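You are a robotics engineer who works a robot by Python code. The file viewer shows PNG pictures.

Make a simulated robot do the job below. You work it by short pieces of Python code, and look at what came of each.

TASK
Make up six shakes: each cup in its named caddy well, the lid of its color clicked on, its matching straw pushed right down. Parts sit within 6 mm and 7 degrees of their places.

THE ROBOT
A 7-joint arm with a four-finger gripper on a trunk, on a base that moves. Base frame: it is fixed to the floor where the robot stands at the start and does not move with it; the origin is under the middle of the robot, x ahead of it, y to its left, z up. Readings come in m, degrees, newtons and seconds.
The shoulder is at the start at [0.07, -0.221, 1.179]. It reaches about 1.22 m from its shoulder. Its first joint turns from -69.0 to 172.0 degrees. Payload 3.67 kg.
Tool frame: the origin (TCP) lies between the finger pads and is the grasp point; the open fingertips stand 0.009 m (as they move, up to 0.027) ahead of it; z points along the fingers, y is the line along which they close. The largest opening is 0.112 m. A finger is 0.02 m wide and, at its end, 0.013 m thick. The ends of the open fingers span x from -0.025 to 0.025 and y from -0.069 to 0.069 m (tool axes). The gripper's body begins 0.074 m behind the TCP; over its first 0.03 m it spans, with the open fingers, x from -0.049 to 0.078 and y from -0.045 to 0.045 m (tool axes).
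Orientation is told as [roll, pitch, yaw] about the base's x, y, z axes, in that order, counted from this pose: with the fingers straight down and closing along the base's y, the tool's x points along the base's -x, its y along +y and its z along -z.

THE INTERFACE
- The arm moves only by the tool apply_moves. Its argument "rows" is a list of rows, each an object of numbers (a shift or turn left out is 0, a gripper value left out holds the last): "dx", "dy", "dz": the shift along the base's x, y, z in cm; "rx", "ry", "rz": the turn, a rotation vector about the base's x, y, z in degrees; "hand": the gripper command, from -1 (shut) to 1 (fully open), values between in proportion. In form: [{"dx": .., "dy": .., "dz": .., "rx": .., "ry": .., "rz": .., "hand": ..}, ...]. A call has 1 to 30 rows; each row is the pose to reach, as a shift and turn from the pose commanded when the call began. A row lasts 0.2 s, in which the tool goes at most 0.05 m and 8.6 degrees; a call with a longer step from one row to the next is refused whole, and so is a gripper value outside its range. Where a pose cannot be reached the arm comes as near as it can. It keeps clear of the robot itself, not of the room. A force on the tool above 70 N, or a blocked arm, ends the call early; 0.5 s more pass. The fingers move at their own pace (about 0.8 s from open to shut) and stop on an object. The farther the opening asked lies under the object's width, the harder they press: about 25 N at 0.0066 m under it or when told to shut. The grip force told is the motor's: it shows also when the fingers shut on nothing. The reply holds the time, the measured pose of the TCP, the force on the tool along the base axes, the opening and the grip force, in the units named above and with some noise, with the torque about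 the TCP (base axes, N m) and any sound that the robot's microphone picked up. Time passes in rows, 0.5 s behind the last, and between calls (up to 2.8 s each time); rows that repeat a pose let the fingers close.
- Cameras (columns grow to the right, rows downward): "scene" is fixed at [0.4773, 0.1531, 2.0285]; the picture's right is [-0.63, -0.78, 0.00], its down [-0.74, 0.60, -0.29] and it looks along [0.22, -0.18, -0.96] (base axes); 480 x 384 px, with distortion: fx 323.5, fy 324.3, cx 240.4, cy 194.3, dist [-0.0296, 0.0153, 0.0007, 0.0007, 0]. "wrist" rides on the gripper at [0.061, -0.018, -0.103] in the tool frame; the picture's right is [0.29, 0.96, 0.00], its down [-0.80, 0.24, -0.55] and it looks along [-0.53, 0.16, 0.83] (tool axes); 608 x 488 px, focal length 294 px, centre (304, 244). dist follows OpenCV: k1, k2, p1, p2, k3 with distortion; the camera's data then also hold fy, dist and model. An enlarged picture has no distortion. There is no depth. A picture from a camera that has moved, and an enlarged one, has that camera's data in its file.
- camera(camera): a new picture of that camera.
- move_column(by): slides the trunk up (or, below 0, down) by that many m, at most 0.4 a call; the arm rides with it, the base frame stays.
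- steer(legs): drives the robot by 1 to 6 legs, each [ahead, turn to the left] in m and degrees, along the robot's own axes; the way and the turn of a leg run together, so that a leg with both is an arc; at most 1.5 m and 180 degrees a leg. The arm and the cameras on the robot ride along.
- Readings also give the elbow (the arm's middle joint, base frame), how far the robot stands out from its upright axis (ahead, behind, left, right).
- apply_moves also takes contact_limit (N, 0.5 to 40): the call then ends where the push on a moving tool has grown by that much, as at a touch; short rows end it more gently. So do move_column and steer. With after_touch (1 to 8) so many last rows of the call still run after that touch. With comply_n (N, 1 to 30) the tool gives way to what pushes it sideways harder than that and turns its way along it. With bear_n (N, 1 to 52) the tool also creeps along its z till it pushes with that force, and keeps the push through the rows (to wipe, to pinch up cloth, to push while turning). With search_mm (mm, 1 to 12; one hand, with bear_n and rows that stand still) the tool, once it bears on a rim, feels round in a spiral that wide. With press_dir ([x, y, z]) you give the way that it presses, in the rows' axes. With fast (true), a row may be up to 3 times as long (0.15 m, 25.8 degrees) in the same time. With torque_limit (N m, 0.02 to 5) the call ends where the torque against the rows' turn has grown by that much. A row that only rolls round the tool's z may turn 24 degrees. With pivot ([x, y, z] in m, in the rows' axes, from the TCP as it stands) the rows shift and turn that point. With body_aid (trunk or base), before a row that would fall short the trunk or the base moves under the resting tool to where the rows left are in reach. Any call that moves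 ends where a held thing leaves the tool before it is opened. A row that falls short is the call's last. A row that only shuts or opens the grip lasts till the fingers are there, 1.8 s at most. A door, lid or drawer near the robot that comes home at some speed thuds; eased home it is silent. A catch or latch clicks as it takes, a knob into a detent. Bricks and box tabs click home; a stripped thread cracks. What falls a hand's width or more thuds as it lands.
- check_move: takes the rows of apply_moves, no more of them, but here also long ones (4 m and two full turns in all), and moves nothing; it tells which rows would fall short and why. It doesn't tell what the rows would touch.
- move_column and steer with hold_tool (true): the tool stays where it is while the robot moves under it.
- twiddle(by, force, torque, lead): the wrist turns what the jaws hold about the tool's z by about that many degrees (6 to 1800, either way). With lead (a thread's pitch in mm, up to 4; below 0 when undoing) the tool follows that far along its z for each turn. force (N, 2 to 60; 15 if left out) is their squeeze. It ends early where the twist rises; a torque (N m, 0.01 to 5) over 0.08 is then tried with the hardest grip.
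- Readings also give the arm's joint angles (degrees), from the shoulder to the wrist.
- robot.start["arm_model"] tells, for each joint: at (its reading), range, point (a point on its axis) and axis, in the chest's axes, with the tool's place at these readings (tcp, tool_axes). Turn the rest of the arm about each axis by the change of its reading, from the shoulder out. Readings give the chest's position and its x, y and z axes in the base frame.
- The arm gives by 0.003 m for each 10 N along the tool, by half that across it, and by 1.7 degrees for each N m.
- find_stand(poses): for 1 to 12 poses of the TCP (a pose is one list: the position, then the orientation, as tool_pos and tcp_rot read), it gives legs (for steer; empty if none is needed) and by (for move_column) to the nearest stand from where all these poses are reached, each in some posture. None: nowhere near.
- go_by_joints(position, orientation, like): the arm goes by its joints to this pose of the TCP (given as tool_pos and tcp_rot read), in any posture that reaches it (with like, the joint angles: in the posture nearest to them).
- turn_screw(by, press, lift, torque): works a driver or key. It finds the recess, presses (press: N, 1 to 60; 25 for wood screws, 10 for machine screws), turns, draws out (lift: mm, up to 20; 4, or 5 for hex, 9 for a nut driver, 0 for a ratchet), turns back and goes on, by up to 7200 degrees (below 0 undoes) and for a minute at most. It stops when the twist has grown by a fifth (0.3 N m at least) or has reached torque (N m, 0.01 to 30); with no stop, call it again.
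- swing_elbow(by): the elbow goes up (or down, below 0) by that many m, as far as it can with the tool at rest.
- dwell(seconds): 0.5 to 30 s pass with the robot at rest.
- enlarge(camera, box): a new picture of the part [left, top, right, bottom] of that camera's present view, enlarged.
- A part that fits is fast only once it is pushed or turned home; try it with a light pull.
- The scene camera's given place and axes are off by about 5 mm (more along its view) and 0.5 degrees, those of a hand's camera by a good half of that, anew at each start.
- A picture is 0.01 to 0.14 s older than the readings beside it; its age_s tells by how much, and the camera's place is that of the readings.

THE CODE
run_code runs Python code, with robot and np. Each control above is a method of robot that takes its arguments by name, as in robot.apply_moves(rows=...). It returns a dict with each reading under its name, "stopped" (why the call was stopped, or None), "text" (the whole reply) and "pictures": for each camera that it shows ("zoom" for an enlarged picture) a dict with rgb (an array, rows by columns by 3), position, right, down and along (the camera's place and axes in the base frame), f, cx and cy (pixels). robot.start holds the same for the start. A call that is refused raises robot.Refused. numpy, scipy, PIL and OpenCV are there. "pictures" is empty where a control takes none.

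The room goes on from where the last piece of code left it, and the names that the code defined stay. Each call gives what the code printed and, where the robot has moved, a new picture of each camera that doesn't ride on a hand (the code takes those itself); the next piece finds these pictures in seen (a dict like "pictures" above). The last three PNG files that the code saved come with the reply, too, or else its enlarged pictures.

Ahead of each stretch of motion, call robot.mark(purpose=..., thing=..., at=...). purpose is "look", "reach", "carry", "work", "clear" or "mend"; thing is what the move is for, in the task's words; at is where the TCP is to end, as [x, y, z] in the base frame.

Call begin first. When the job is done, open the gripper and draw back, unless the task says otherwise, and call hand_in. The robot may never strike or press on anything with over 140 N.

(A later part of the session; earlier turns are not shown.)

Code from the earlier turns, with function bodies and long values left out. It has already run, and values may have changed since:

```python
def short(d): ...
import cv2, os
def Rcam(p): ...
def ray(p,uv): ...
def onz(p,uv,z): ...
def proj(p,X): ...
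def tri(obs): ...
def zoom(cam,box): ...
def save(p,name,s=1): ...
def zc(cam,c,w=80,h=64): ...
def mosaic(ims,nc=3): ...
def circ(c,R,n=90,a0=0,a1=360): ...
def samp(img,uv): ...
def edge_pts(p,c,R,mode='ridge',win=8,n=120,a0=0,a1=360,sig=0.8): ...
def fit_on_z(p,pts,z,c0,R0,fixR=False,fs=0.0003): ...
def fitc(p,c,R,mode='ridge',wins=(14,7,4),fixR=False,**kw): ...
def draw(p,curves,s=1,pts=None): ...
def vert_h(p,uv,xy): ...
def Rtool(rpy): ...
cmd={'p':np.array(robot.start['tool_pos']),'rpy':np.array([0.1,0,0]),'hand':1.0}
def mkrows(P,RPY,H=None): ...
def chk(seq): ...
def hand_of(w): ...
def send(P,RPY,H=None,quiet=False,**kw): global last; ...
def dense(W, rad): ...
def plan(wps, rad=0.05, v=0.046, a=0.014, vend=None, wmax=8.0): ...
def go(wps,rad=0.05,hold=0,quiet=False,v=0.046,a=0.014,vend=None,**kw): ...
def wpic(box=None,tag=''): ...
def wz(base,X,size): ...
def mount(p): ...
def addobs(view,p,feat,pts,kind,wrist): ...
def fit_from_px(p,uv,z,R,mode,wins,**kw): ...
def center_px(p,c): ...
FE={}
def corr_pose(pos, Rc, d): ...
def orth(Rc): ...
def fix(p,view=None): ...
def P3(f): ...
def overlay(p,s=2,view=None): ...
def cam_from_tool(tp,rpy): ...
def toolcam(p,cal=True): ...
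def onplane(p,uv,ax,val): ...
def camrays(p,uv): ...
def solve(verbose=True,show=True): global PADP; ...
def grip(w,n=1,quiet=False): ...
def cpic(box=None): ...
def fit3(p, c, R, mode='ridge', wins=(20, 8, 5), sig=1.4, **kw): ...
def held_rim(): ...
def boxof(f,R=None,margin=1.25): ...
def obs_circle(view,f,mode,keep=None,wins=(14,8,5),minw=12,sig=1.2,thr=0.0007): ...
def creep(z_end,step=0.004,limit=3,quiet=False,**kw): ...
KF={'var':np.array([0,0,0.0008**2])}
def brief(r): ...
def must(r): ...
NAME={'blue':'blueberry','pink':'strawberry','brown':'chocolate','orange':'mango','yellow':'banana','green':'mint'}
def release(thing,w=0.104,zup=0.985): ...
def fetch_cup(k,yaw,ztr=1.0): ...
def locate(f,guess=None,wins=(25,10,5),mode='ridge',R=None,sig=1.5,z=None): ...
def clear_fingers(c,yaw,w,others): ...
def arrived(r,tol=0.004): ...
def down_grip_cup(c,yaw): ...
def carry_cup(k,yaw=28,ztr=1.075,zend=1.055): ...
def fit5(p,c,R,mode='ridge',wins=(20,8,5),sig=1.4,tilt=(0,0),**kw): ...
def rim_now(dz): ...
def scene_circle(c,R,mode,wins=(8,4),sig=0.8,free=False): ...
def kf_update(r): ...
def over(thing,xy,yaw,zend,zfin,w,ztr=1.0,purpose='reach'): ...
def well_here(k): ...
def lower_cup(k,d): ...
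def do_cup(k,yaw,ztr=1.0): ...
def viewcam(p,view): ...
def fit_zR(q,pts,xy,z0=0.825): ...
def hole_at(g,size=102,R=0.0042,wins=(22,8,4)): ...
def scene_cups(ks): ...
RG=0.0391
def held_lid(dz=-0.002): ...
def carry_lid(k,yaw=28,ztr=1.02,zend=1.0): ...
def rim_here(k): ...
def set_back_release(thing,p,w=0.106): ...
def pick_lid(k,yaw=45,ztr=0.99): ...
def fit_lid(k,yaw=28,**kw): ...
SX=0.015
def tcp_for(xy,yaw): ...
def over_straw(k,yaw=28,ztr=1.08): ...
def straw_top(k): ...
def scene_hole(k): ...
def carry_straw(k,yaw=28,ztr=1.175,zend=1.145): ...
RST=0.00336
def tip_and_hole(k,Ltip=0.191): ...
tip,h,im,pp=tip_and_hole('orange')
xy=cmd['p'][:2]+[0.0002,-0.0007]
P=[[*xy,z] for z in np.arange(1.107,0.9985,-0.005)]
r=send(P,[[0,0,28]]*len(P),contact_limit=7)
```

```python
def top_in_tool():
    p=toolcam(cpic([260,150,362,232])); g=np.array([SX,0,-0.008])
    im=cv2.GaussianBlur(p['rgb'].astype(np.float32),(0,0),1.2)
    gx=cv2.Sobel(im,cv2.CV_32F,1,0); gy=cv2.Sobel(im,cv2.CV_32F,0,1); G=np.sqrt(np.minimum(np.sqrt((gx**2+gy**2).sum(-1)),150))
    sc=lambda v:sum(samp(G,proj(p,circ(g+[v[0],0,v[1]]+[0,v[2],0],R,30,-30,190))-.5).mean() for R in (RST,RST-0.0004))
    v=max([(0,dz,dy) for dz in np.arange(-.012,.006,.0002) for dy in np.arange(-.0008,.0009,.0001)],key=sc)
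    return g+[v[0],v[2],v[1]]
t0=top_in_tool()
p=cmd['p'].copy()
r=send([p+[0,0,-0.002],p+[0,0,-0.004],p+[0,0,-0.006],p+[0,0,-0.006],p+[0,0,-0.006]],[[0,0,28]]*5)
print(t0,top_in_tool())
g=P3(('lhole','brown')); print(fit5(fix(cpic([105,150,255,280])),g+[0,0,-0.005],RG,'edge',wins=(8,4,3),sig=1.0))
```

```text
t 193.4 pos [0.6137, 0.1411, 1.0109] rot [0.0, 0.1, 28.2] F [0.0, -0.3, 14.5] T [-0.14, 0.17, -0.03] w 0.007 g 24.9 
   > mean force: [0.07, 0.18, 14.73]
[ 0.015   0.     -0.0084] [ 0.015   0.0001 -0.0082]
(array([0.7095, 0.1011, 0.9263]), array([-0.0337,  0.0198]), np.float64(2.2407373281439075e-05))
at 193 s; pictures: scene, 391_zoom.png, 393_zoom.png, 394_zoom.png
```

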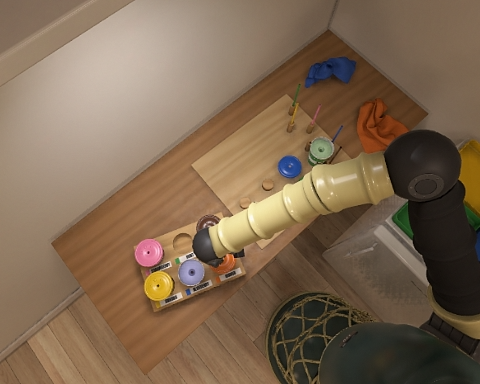

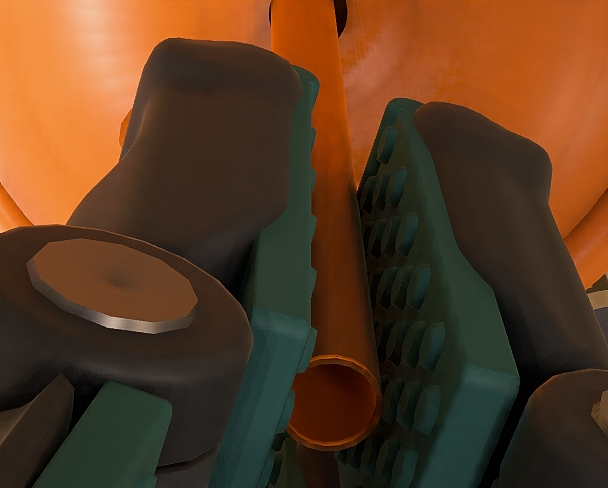

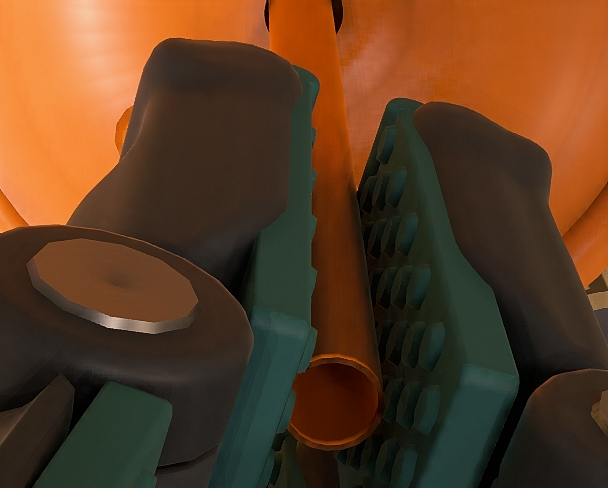

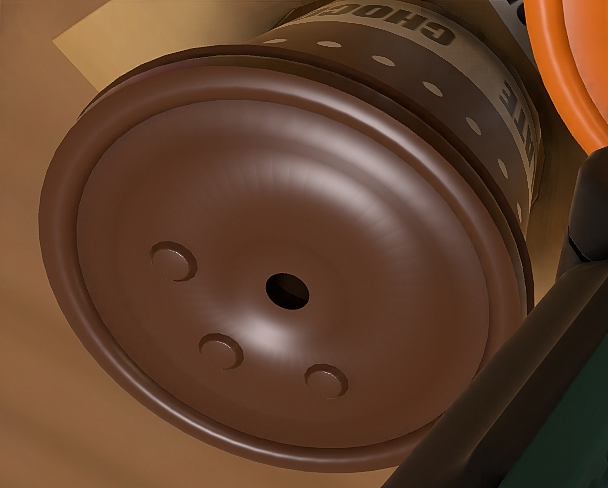

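```python
r=send([p,p+[0,0,0.003],p+[0,0,0.003],p+[0,0,0.003],p+[0,0,0.003]],[[0,0,28]]*5)
print(fit5(fix(cpic([105,150,255,280])),g,RG,'edge',wins=(8,4,3),sig=1.0))
print(fit5(fix(cpic([230,55,400,215])),P3(('lhole','orange')),RG,'edge',wins=(8,4,3),sig=1.0,a0=224-100,a1=224+100))
```

```text
t 194.5 pos [0.6133, 0.1406, 1.0146] rot [0.0, -0.1, 28.1] F [-0.9, -1.2, 0.2] T [0.03, 0.01, 0.02] w 0.007 g 24.6 
   > mean force: [0.23, 0.02, 0.26]
(array([0.7096, 0.1006, 0.9326]), array([0.1222, 0.1166]), np.float64(2.875315276898438e-05))
(array([0.6011, 0.1328, 0.9328]), array([0.3765, 0.2647]), np.float64(1.4258954547031327e-05))
at 195 s; pictures: scene, 397_zoom.png, 398_zoom.png
```

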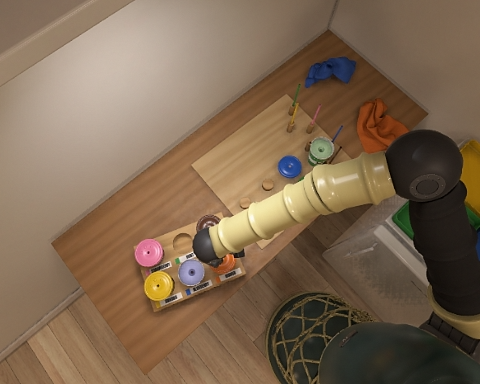

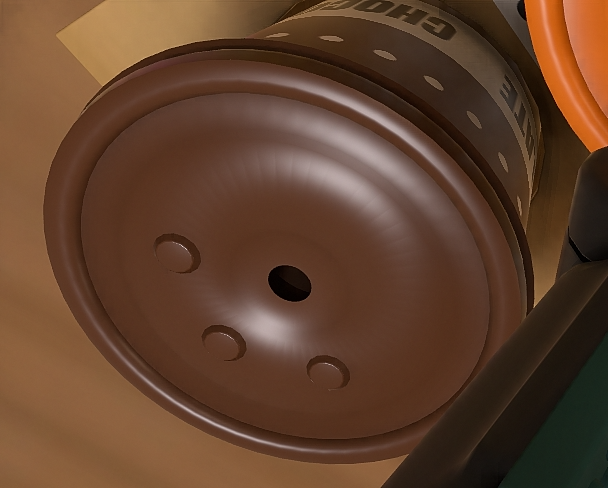

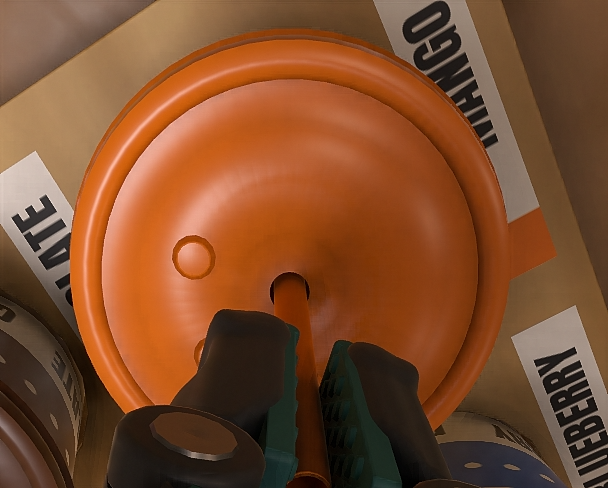

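```python
cmd['p'][2]-=0.0008
p=cmd['p']-[0,0,0.0055]
r=send([p+[0,0,0.002],p,p],[[0,0,28]]*3)
def release_straw(k):
    robot.mark(purpose='clear',thing=NAME[k]+' straw',at=[float(cmd['p'][0]),float(cmd['p'][1]),1.08])
    return must(grip(0.034))
release_straw('orange')
def pick_straw(k,ztr=1.085):
    r=over_straw(k,ztr=ztr)
    c,Rs,im=straw_top(k)
    if not(np.linalg.norm(c-P3(('straw',k)))<0.004 and abs(Rs-0.00336)<0.0003):
        save(overlay(cpic()),'w5.png'); save(im,'m1.png'); raise RuntimeError('straw not where expected')
    xy=tcp_for(c,28)
    r=arrived(go([([xy[0],xy[1],1.0],28,0.024)],v=0.022,a=0.007)); assert abs(r['wrist_force'][2])<3
    r=must(send([cmd['p']]*2,[cmd['rpy']]*2,[hand_of(0.002)]*2)); assert 0.005<r['width']<0.009
    print('top',top_in_tool())
pick_straw('brown')
save(cpic(),'w5.png',1.5)
z=fix(zc('scene',(222,258))); save(z,'m1.png',2)
```

```text
t 195.4 pos [0.6129, 0.1418, 1.0111] rot [-0.1, 0.0, 28.1] F [0.7, 0.1, 7.8] T [-0.02, 0.12, 0.01] w 0.007 g 24.4 
t 196.6 pos [0.6129, 0.1416, 1.0108] rot [0.0, -0.1, 28.1] F [1.1, 0.9, 0.4] T [0.02, 0.0, 0.02] w 0.0341 g 0.0 
   > mean force: [-0.03, 0.04, 0.16]
t 200.6 pos [0.6456, -0.4102, 1.0544] rot [0.0, -0.1, 28.1] F [-0.4, -0.1, 0.4] T [-0.02, 0.0, 0.01] w 0.0341 g 0.1 
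straw brown [ 0.6339 -0.414   1.008 ] shift [0.74 1.49 0.  ] R 0.00335 res 1e-05 score 57.8
t 202.3 pos [0.6471, -0.4067, 0.9997] rot [0.2, 0.0, 28.2] F [0.4, -0.8, 0.7] T [-0.02, -0.04, 0.0] w 0.0238 g 0.1 
t 203.1 pos [0.6473, -0.4065, 0.9997] rot [0.0, -0.1, 28.1] F [1.1, -0.1, 1.1] T [0.0, -0.02, -0.02] w 0.0069 g 24.7 
   > mean force: [0.09, 0.14, -0.01]
top [ 0.015   0.0003 -0.008 ]
at 203 s; pictures: scene, w5.png, m1.png
```

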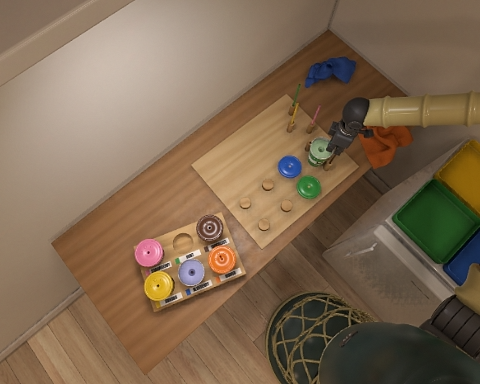

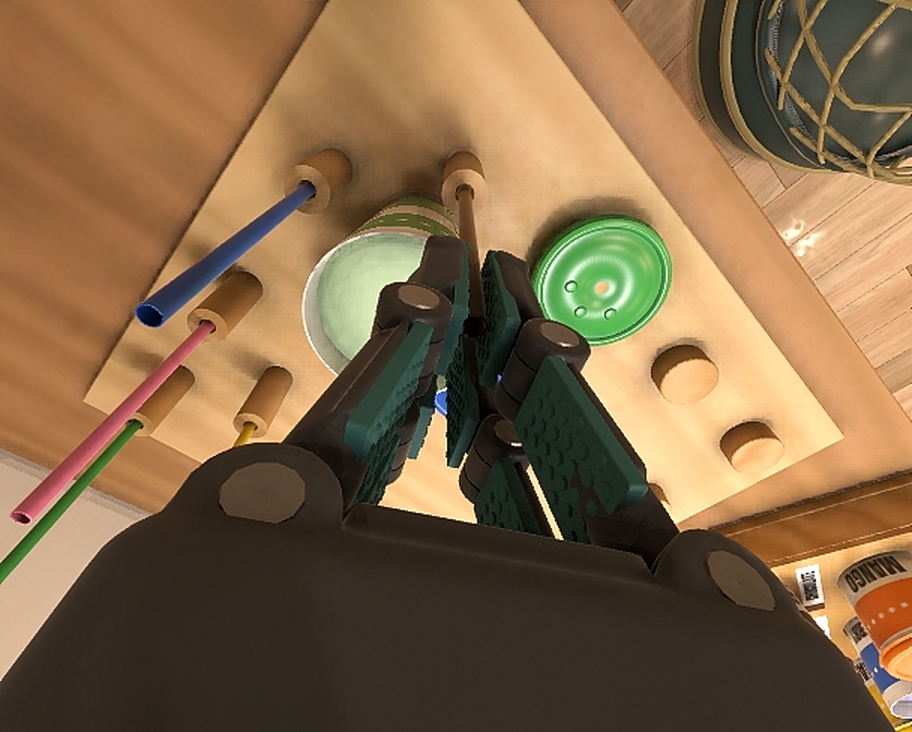

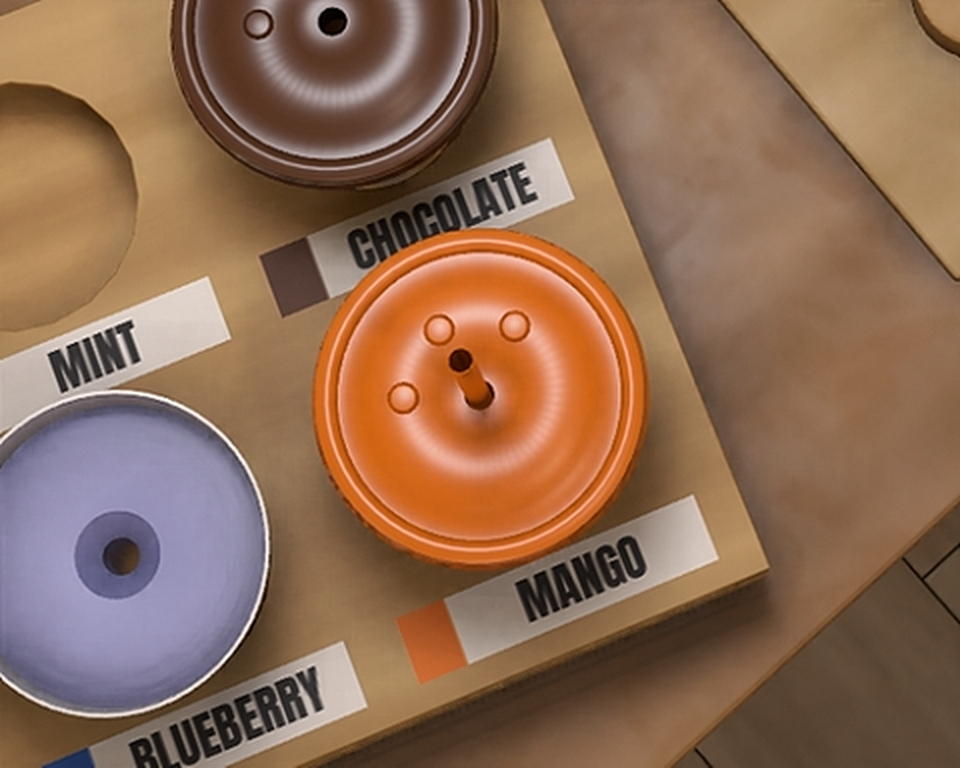

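```python
def put_straw(k,ztr=1.175):
    r=carry_straw(k,ztr=ztr,zend=1.142)
    tip,h,im,pp=tip_and_hole(k); save(im,'m1.png')
    tt=Rtool(cmd['rpy']).T@(tip-cmd['p'])
    if np.linalg.norm((h-tip)[:2])>0.004 or abs(tt[0]-SX)>0.003 or abs(tt[1])>0.003: raise RuntimeError('check the picture')
    return push_straw(k,cmd['p'][:2]+(h-tip)[:2])
def push_straw(k,xy):
    robot.mark(purpose='work',thing=NAME[k]+' straw',at=[float(xy[0]),float(xy[1]),1.011])
    Z=[1.139,1.135,1.131,1.128,1.125,1.122,1.119,1.115]+list(np.arange(1.110,1.0095,-0.005))[:21]+[1.001]
    Z=[z for z in Z if z<cmd['p'][2]-0.001]
    r=send([[*xy,z] for z in Z],[[0,0,28]]*len(Z),contact_limit=6)
    if r['stopped']: cmd['p'][:2]=xy; cmd['rpy']=np.array([0,0,28.]); KF['var'][2]=0.0008**2
    t=top_in_tool(); print('straw top z',round(r['tool_pos'][2]-t[2],4),t)
    save(cpic(),'w5.png',1.5); return r
r=put_straw('brown')
```

```text
t 207.9 pos [0.7226, 0.1095, 1.1416] rot [0.0, 0.0, 28.1] F [-0.4, -0.4, -0.5] T [-0.03, 0.0, -0.02] w 0.0069 g 24.3 
tip in tool (mm) [ 16.15  -0.44 191.  ] score 9.8 | hole shift [-0.98 -0.06  0.  ] R 0.00417 | hole-tip [ -0.14   0.86 -19.41]
t 214.5 pos [0.7238, 0.1093, 1.0112] rot [0.0, -0.1, 28.1] F [-0.1, 0.1, 1.0] T [-0.02, 0.01, 0.02] w 0.0069 g 24.3 STOP
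   > stopped in row 30: the force on the tool changed by as much as was asked; the commanded pose now lies on the row's line, as far along as the tool got
straw top z 1.0192 [ 0.015   0.0003 -0.008 ]
at 214 s; pictures: scene, m1.png, w5.png
```

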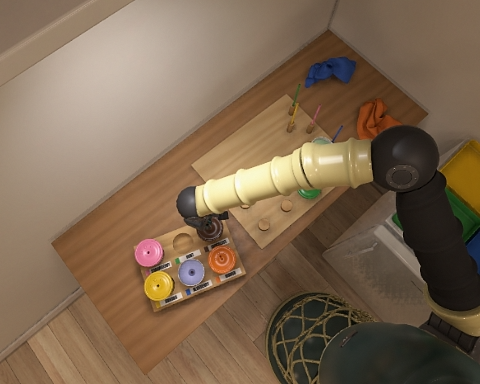

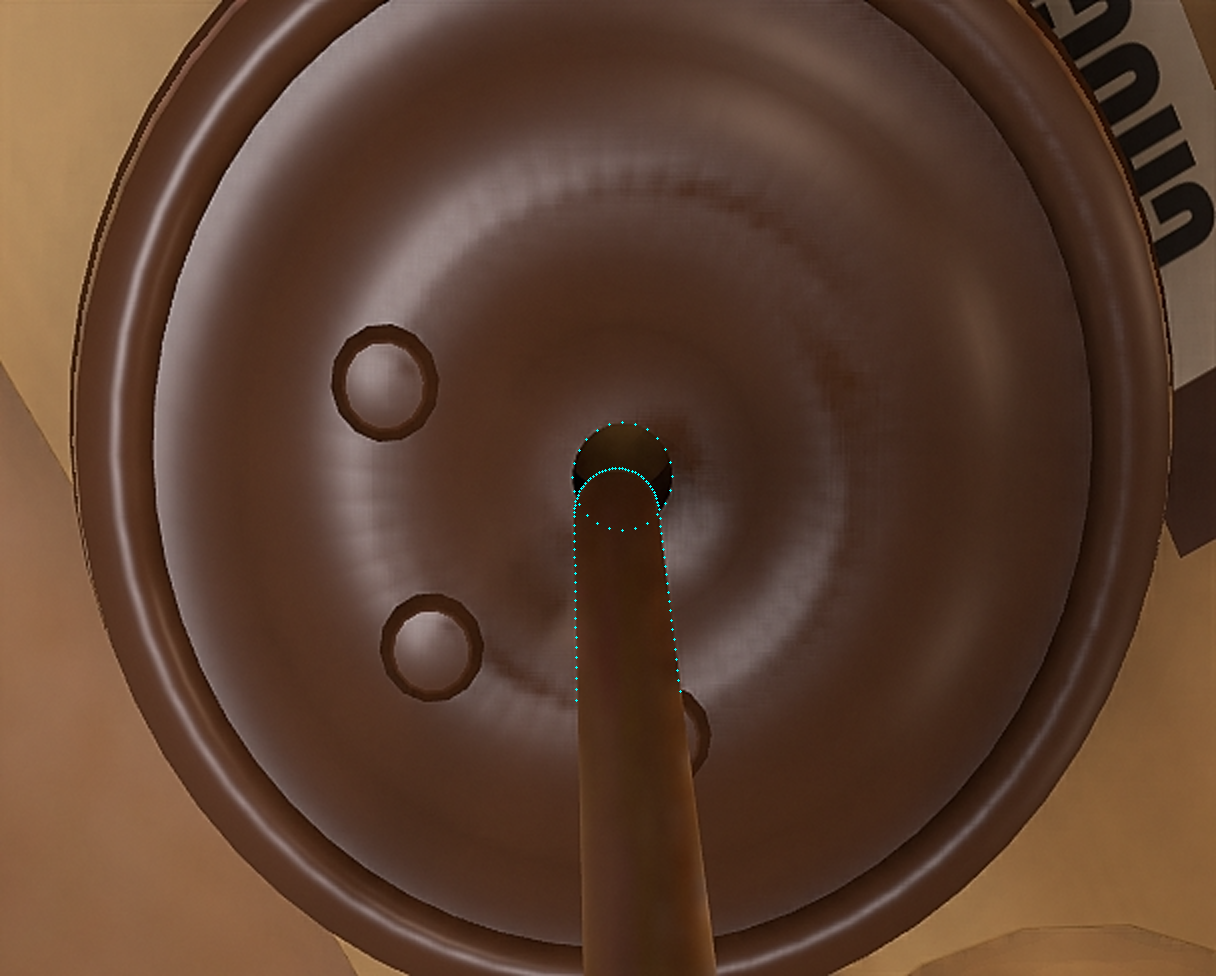

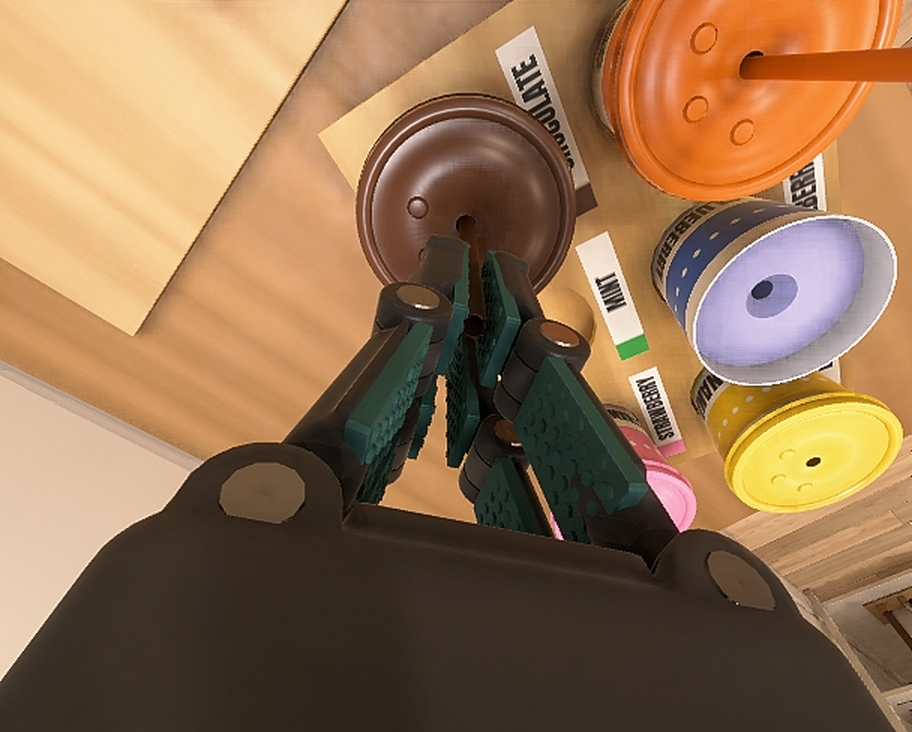

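```python
c=FE['cup','green']; w=FE['well','green']; p=cmd['p']
for y in (-85,-75):
    chk([([p[0],p[1],1.085],28),([c[0],c[1],1.085],y),([c[0],c[1],0.918],y),([c[0],c[1],1.08],y),([0.80,-0.05,1.08],(y+28)/2),([w[0],w[1],1.08],28),([w[0],w[1],0.92],28)])
    Rt=Rtool([0,0,y])[:2,:2]
    print(y,{k:(Rt.T@(FE['straw',k]-c)).round(3) for k in('blue','pink','yellow')})
```

```text
every row is in reach
-85 {'blue': array([-0.069, -0.005]), 'pink': array([-0.077,  0.104]), 'yellow': array([-0.021,  0.164])}
every row is in reach
-75 {'blue': array([-0.067, -0.017]), 'pink': array([-0.094,  0.09 ]), 'yellow': array([-0.049,  0.157])}
at 214 s; pictures: scene
```

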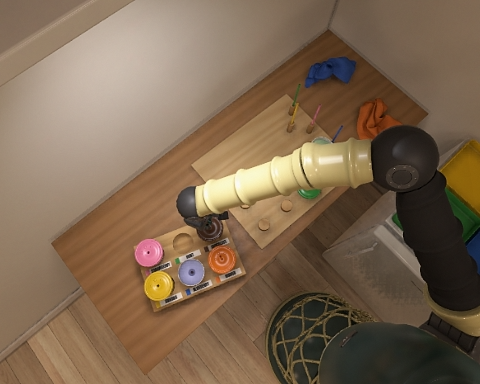

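```python
release_straw('brown')
c=FE['cup','green']; p=cmd['p'].copy()
robot.mark(purpose='reach',thing='mint cup',at=[float(c[0]),float(c[1]),0.918])
r=arrived(go([([p[0],p[1],1.085],28,0.034),([c[0],c[1],1.085],-80,0.104),([c[0],c[1],0.99],-80,0.104)],rad=[(0.03,0.06),(0.04,0.04)],v=0.044,a=0.012))
print(r['elbow'],r['joint angles'])
cc,im,e=locate(('cup','green'))
save(overlay(cpic()),'w5.png'); save(zc('scene',(330,135),120,96),'m1.png',2)
```

```text
t 215.1 pos [0.724, 0.1091, 1.0109] rot [0.0, -0.1, 28.1] F [-0.6, -0.4, 0.8] T [0.01, -0.01, -0.03] w 0.034 g 0.0 
   > mean force: [0.22, 0.24, 0.37]
t 220.1 pos [0.6897, -0.4052, 0.9879] rot [0.0, 0.0, -80.0] F [0.5, 1.3, -0.9] T [0.0, -0.02, -0.01] w 0.1044 g 0.1 
[0.3676, -0.3995, 1.5658] [146.7, 20.0, -5.5, 108.2, -22.3, -37.9, 82.1]
('cup', 'green') at [ 0.6875 -0.4066  0.9244] shift mm [-1.2 -0.4 -0.1] res 7e-05 inl 1.0 120
at 220 s; pictures: scene, w5.png, m1.png
```

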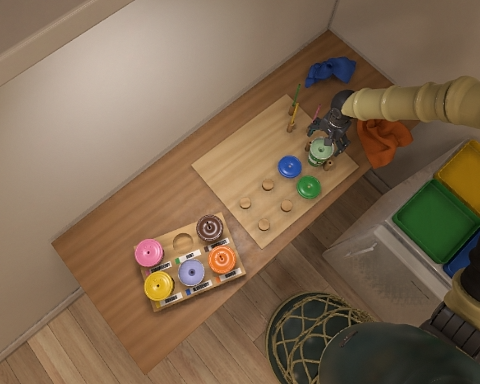

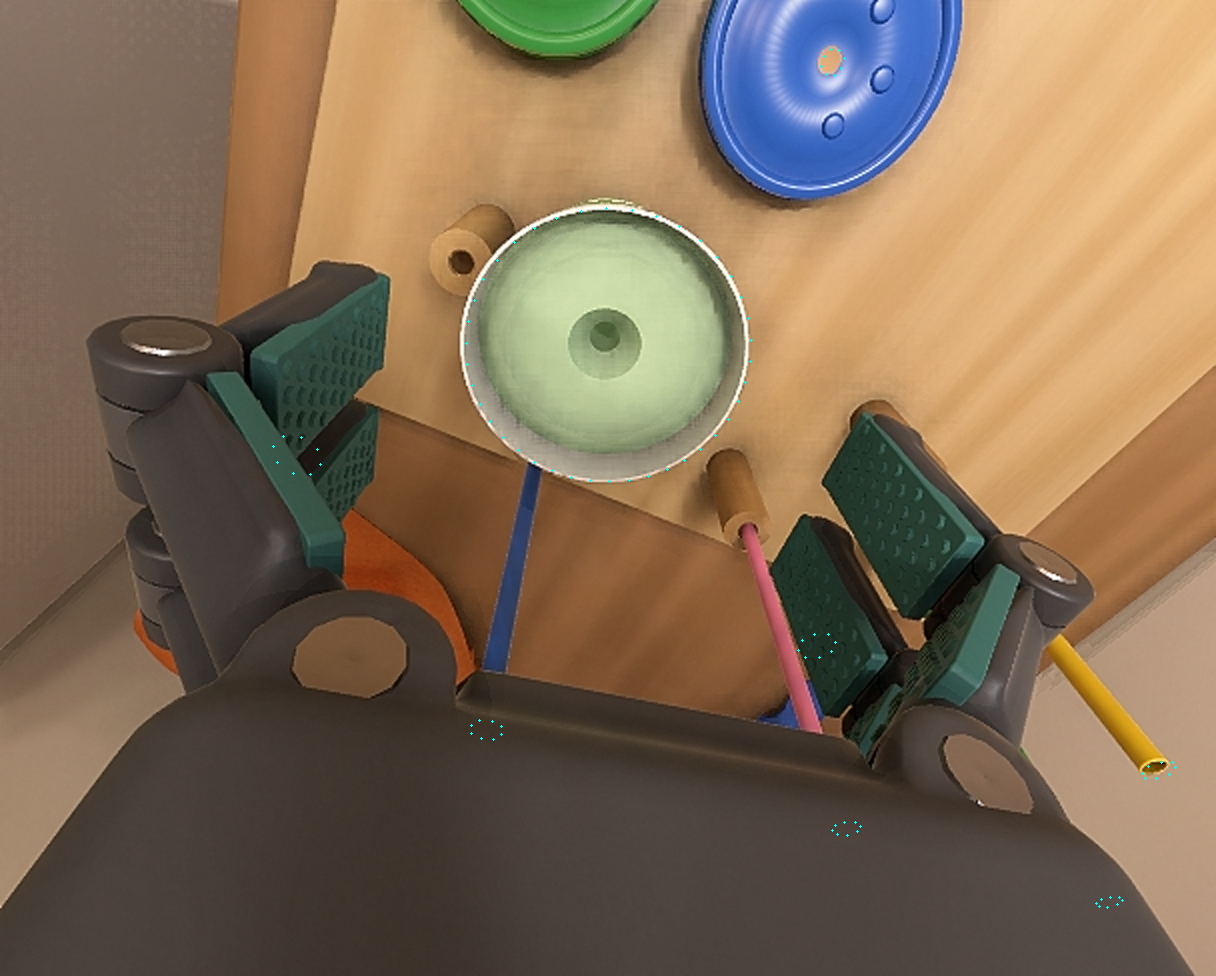

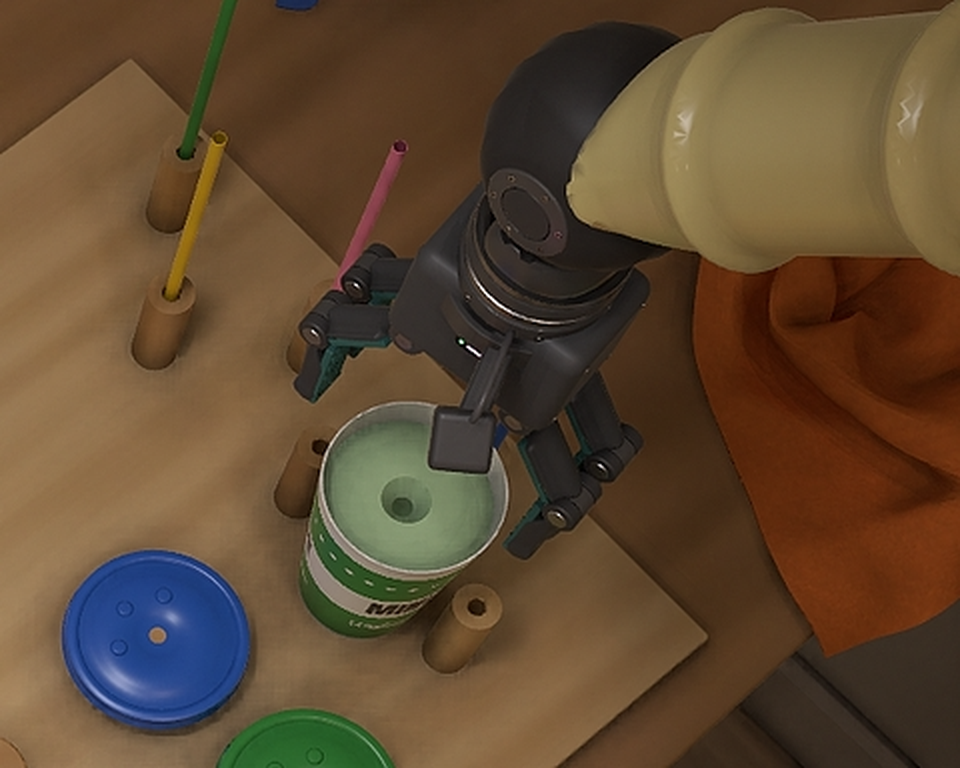

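```python
Z=np.linspace(0.99,0.918,16)[1:]
r=arrived(send([[cc[0],cc[1],z] for z in Z],[[0,0,-80]]*len(Z),contact_limit=4))
r=must(grip(0.0805)); assert 0.081<r['width']<0.088
held_rim()
p=cmd['p'].copy(); w=FE['well','green']
robot.mark(purpose='carry',thing='mint cup',at=[float(w[0]),float(w[1]),0.922])
r=arrived(go([([p[0],p[1],1.165],-80,None),([w[0],w[1],1.165],28,None),([w[0],w[1],1.14],28,None)],rad=[(0.12,0.10),(0.04,0.02)],v=0.044,a=0.011))
assert r['wrist_force'][2]<-1.5
d=held_rim(); print(r['elbow'],r['joint angles'])
save(overlay(cpic()),'w5.png')
```

```text
t 223.8 pos [0.6872, -0.4056, 0.9183] rot [0.0, 0.0, -80.1] F [0.5, 0.4, -0.2] T [0.0, 0.0, 0.01] w 0.1044 g 0.1 
t 224.9 pos [0.6875, -0.4054, 0.9182] rot [0.1, 0.1, -80.2] F [0.7, -1.0, 2.3] T [0.03, -0.07, 0.01] w 0.086 g 14.7 
   > mean force: [0.91, -0.53, 0.86]
rim - tcp (mm) [0.05 0.15 4.95] tool frame [ 0.14  0.07 -4.95] res 0.00013
t 230.1 pos [0.7416, 0.2071, 1.1418] rot [-0.1, -0.1, 28.0] F [0.0, -0.2, -3.6] T [-0.01, 0.01, 0.02] w 0.086 g 14.4 
rim - tcp (mm) [-0.67 -0.19  5.58] tool frame [ 0.68  0.14 -5.58] res 0.00012
[0.4536, -0.1434, 1.5257] [134.8, -5.8, 46.7, 79.3, -30.9, -66.4, 25.0]
at 230 s; pictures: scene, w5.png
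```

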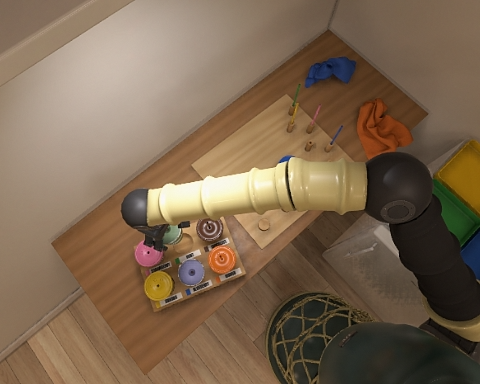

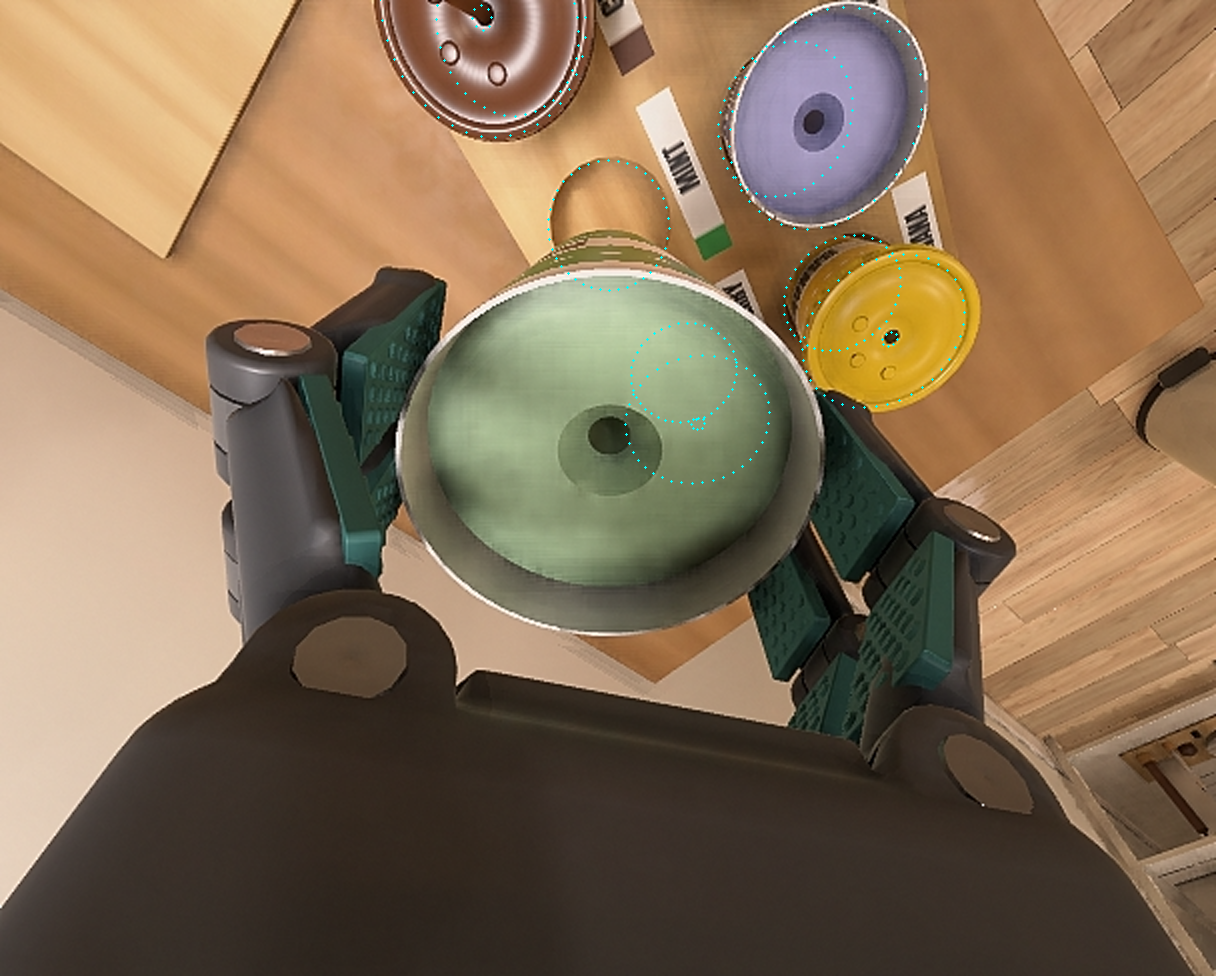

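```python
print('yellow lid pose',fit5(fix(cpic([390,110,500,210])),P3(('lhole','yellow')),RG,'edge',wins=(6,4,3),sig=1.0))
h=lower_cup('green',d)
save(overlay(cpic()),'w5.png')
```

```text
yellow lid pose (array([0.6629, 0.3456, 0.9327]), array([ 0.6047, -0.0227]), np.float64(6.475777481761147e-05))
well green shift [-2.05 -0.26  0.  ] 0.0001 63
t 232.7 pos [0.7401, 0.207, 0.9321] rot [-0.1, -0.1, 27.9] F [-0.4, -0.4, -3.4] T [0.02, 0.0, 0.0] w 0.086 g 14.2 
t 234.1 pos [0.7401, 0.2068, 0.9254] rot [0.0, -0.1, 27.9] F [0.1, -0.1, -2.5] T [0.03, 0.0, 0.0] w 0.086 g 14.6 STOP
   > stopped in row 5: the force on the tool changed by as much as was asked; the commanded pose now lies on the row's line, as far along as the tool got
height over floor (mm) 1.6
at 234 s; pictures: scene, w5.png
```

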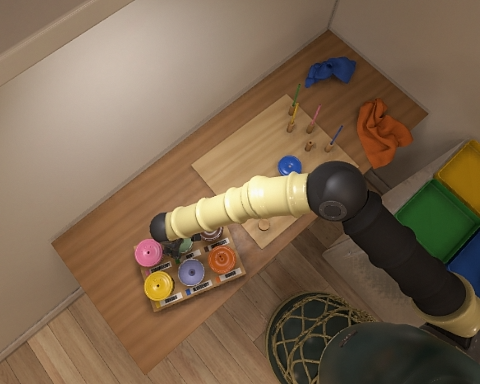

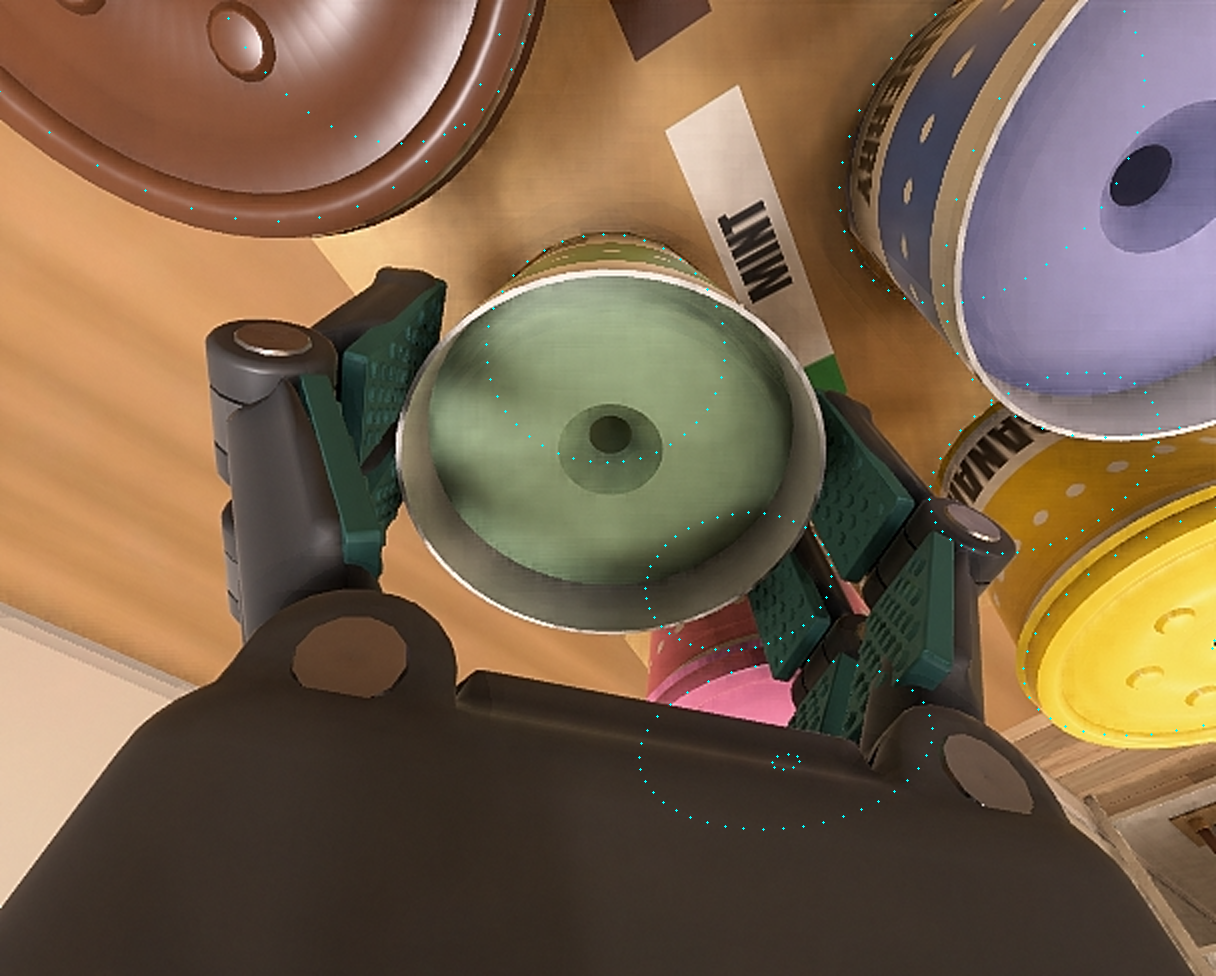

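```python
release('mint cup',zup=1.075)
FE.pop(('cup','green'))
pick_lid('green',45,ztr=1.08)
scene_cups(['green','blue'])
save(zc('scene',(190,258),130,104),'m1.png',2)
```

```text
t 234.9 pos [0.7408, 0.2063, 0.9258] rot [0.0, -0.1, 27.9] F [0.3, -0.4, -0.1] T [0.0, -0.01, -0.04] w 0.1039 g 0.0 
   > mean force: [-0.23, 0.08, -0.66]
t 239.9 pos [0.6169, -0.3005, 0.8952] rot [-0.1, 0.0, 44.9] F [1.0, 0.7, -0.1] T [-0.01, -0.02, -0.02] w 0.1112 g 0.1 
hole [ 0.6166 -0.299   0.8301] shift [-0.93  1.8   0.  ] R 0.00419 res 0.0
t 241.5 pos [0.6172, -0.2978, 0.832] rot [-0.2, 0.0, 44.9] F [-0.2, 0.3, -0.5] T [-0.01, -0.01, -0.03] w 0.1112 g 0.0 
t 242.8 pos [0.6174, -0.2977, 0.832] rot [-0.1, -0.1, 44.9] F [0.4, 0.1, 0.2] T [0.0, 0.01, 0.03] w 0.0936 g 24.4 
   > mean force: [-0.21, 0.01, -0.13]
green [0.741  0.2053 0.929 ] vs well [-0.53 -0.62] free z 0.9287 1e-05
blue [0.632  0.2379 0.929 ] vs well [-0.56 -0.59] free z 0.9274 0.00012
at 243 s; pictures: scene, m1.png
```

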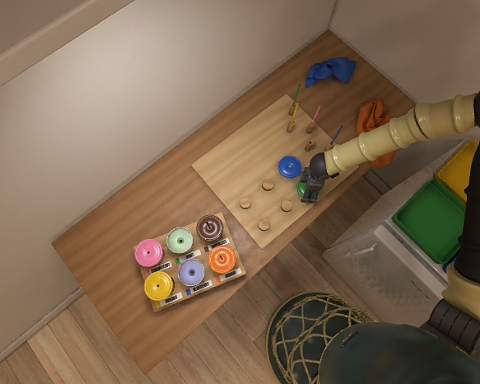

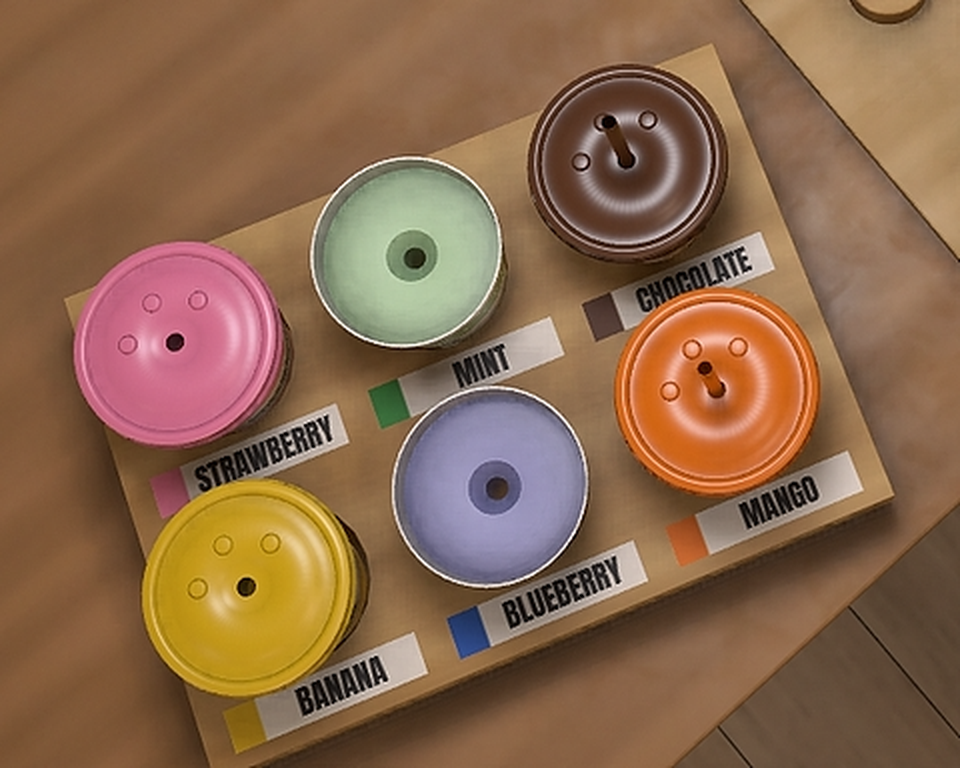

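```python
p=fit_lid('green',ztr=1.085)
```

```text
t 247.8 pos [0.7426, 0.2077, 0.9998] rot [0.1, 0.0, 28.1] F [0.0, 0.2, 0.4] T [-0.01, -0.04, 0.02] w 0.0936 g 24.0 
hole [0.7411 0.2056 0.998 ] shift [0.11 0.23 0.  ] R 0.00422 res 2e-05
lid - tcp [-0.33 -0.21 -1.09] hole [-0.3  -0.17 -1.09] tilt [ 0.6  -0.44] res 5e-05
rim green shift [-0.71  0.02  0.  ] 3e-05 60
t 249.4 pos [0.7409, 0.2069, 0.943] rot [0.0, 0.0, 28.1] F [0.0, 0.2, 0.4] T [0.03, 0.0, 0.03] w 0.0936 g 24.7 
t 251.2 pos [0.741, 0.2061, 0.9318] rot [-0.4, 0.0, 28.1] F [-0.2, -0.3, 1.0] T [-0.09, -0.03, 0.0] w 0.0936 g 24.6 STOP
   > heard: snap
   > stopped in row 7: the force on the tool changed by as much as was asked; the commanded pose now lies on the row's line, as far along as the tool got
t 252.1 pos [0.7411, 0.2064, 0.9338] rot [0.0, 0.2, 28.1] F [-0.4, -0.8, -3.1] T [-0.01, -0.02, -0.01] w 0.0936 g 24.3 
   > mean force: [-0.01, 0.53, -3.03]
snap True pull [-0.01, 0.53, -3.03]
at 252 s; pictures: scene, w5.png
```

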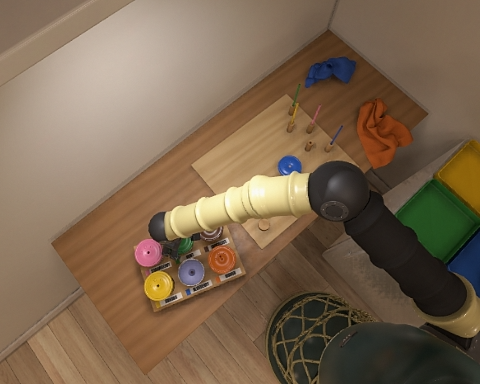

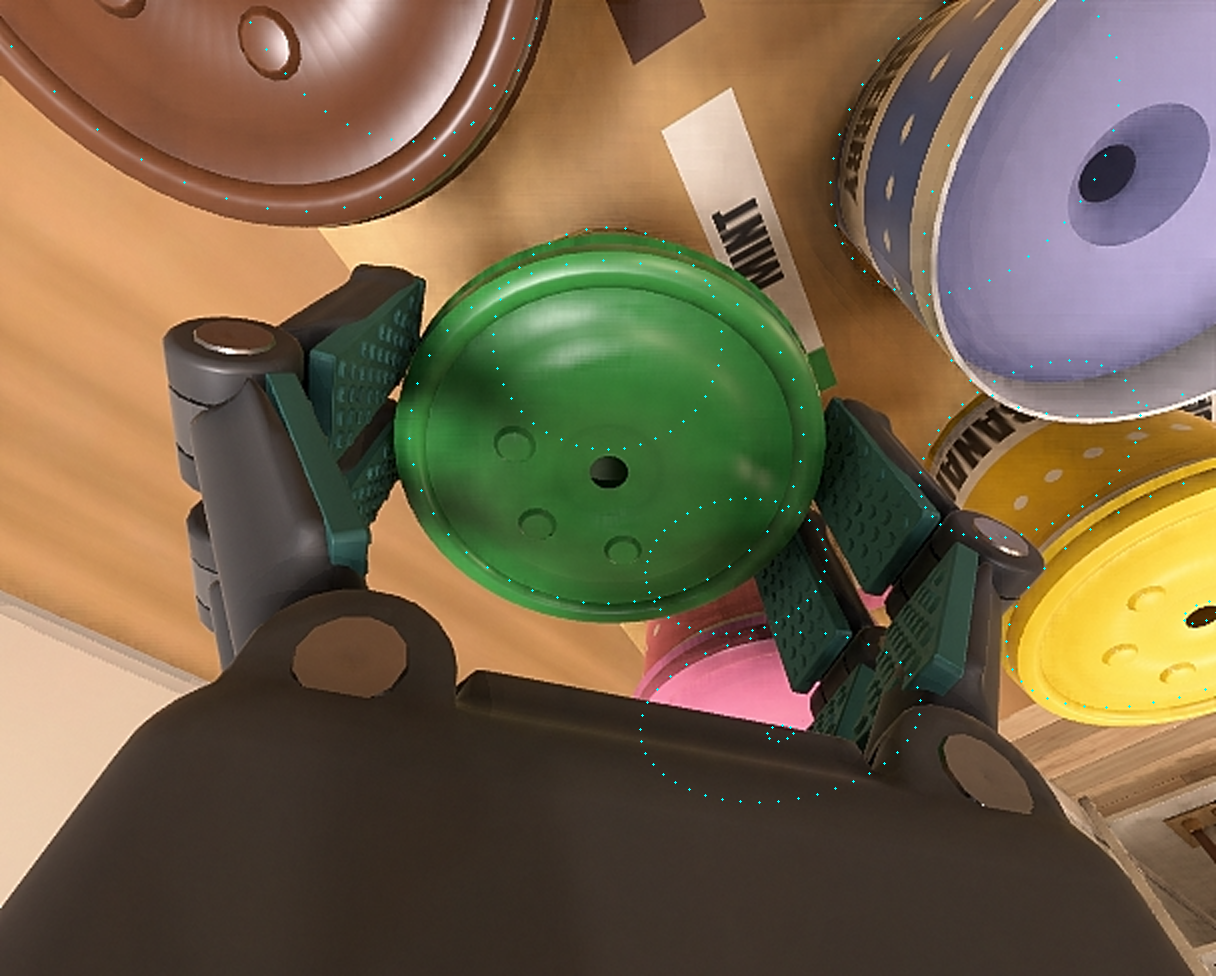

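```python
set_back_release('mint lid',p)
pick_lid('blue',28,ztr=1.08); p=fit_lid('blue',ztr=1.085)
```

```text
t 253.0 pos [0.7411, 0.2059, 0.932] rot [0.0, 0.2, 28.1] F [0.2, 0.0, 0.7] T [-0.01, -0.04, 0.02] w 0.1052 g 0.0 
   > mean force: [-0.24, 0.4, 0.26]
t 257.9 pos [0.7277, -0.2981, 0.8955] rot [0.0, -0.1, 27.9] F [0.1, -0.6, 0.1] T [0.02, 0.01, 0.01] w 0.1109 g 0.0 
hole [ 0.7269 -0.2989  0.8301] shift [-0.52  0.5   0.  ] R 0.00418 res 0.0
t 259.3 pos [0.7268, -0.2986, 0.8319] rot [0.1, -0.1, 27.9] F [-0.8, -0.3, -0.4] T [-0.01, 0.01, 0.02] w 0.1109 g 0.1 
t 260.6 pos [0.727, -0.2993, 0.8338] rot [0.0, -0.2, 27.9] F [-0.3, -0.1, 1.8] T [0.02, 0.01, -0.01] w 0.095 g 24.2 
   > mean force: [-0.23, 0.03, 1.66]
t 265.6 pos [0.6307, 0.2394, 0.9995] rot [0.1, -0.2, 27.9] F [0.3, 0.0, 0.1] T [0.03, -0.02, 0.01] w 0.095 g 24.1 
hole [0.6318 0.2378 0.9979] shift [-0.14 -0.15  0.  ] R 0.00415 res 0.0
lid - tcp [ 0.18  0.1  -2.77] hole [ 0.21  0.19 -2.77] tilt [0.25 0.04] res 3e-05
rim blue shift [-0.59  0.12  0.  ] 3e-05 60
t 267.1 pos [0.6317, 0.2387, 0.9454] rot [0.0, -0.1, 27.9] F [0.6, -1.2, -1.2] T [0.02, 0.0, 0.01] w 0.095 g 24.6 
t 268.9 pos [0.6303, 0.2383, 0.9329] rot [0.0, -0.2, 27.9] F [0.0, -0.4, 1.3] T [0.02, -0.02, 0.01] w 0.095 g 24.5 STOP
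   > heard: snap
   > stopped in row 6: the force on the tool changed by as much as was asked; the commanded pose now lies on the row's line, as far along as the tool got
t 269.8 pos [0.6322, 0.2391, 0.9359] rot [0.0, -0.1, 27.9] F [0.5, -0.6, -3.7] T [0.06, -0.04, -0.02] w 0.095 g 24.1 
   > mean force: [0.1, -0.17, -3.56]
snap True pull [0.1, -0.17, -3.56]
at 270 s; pictures: scene, w5.png
```

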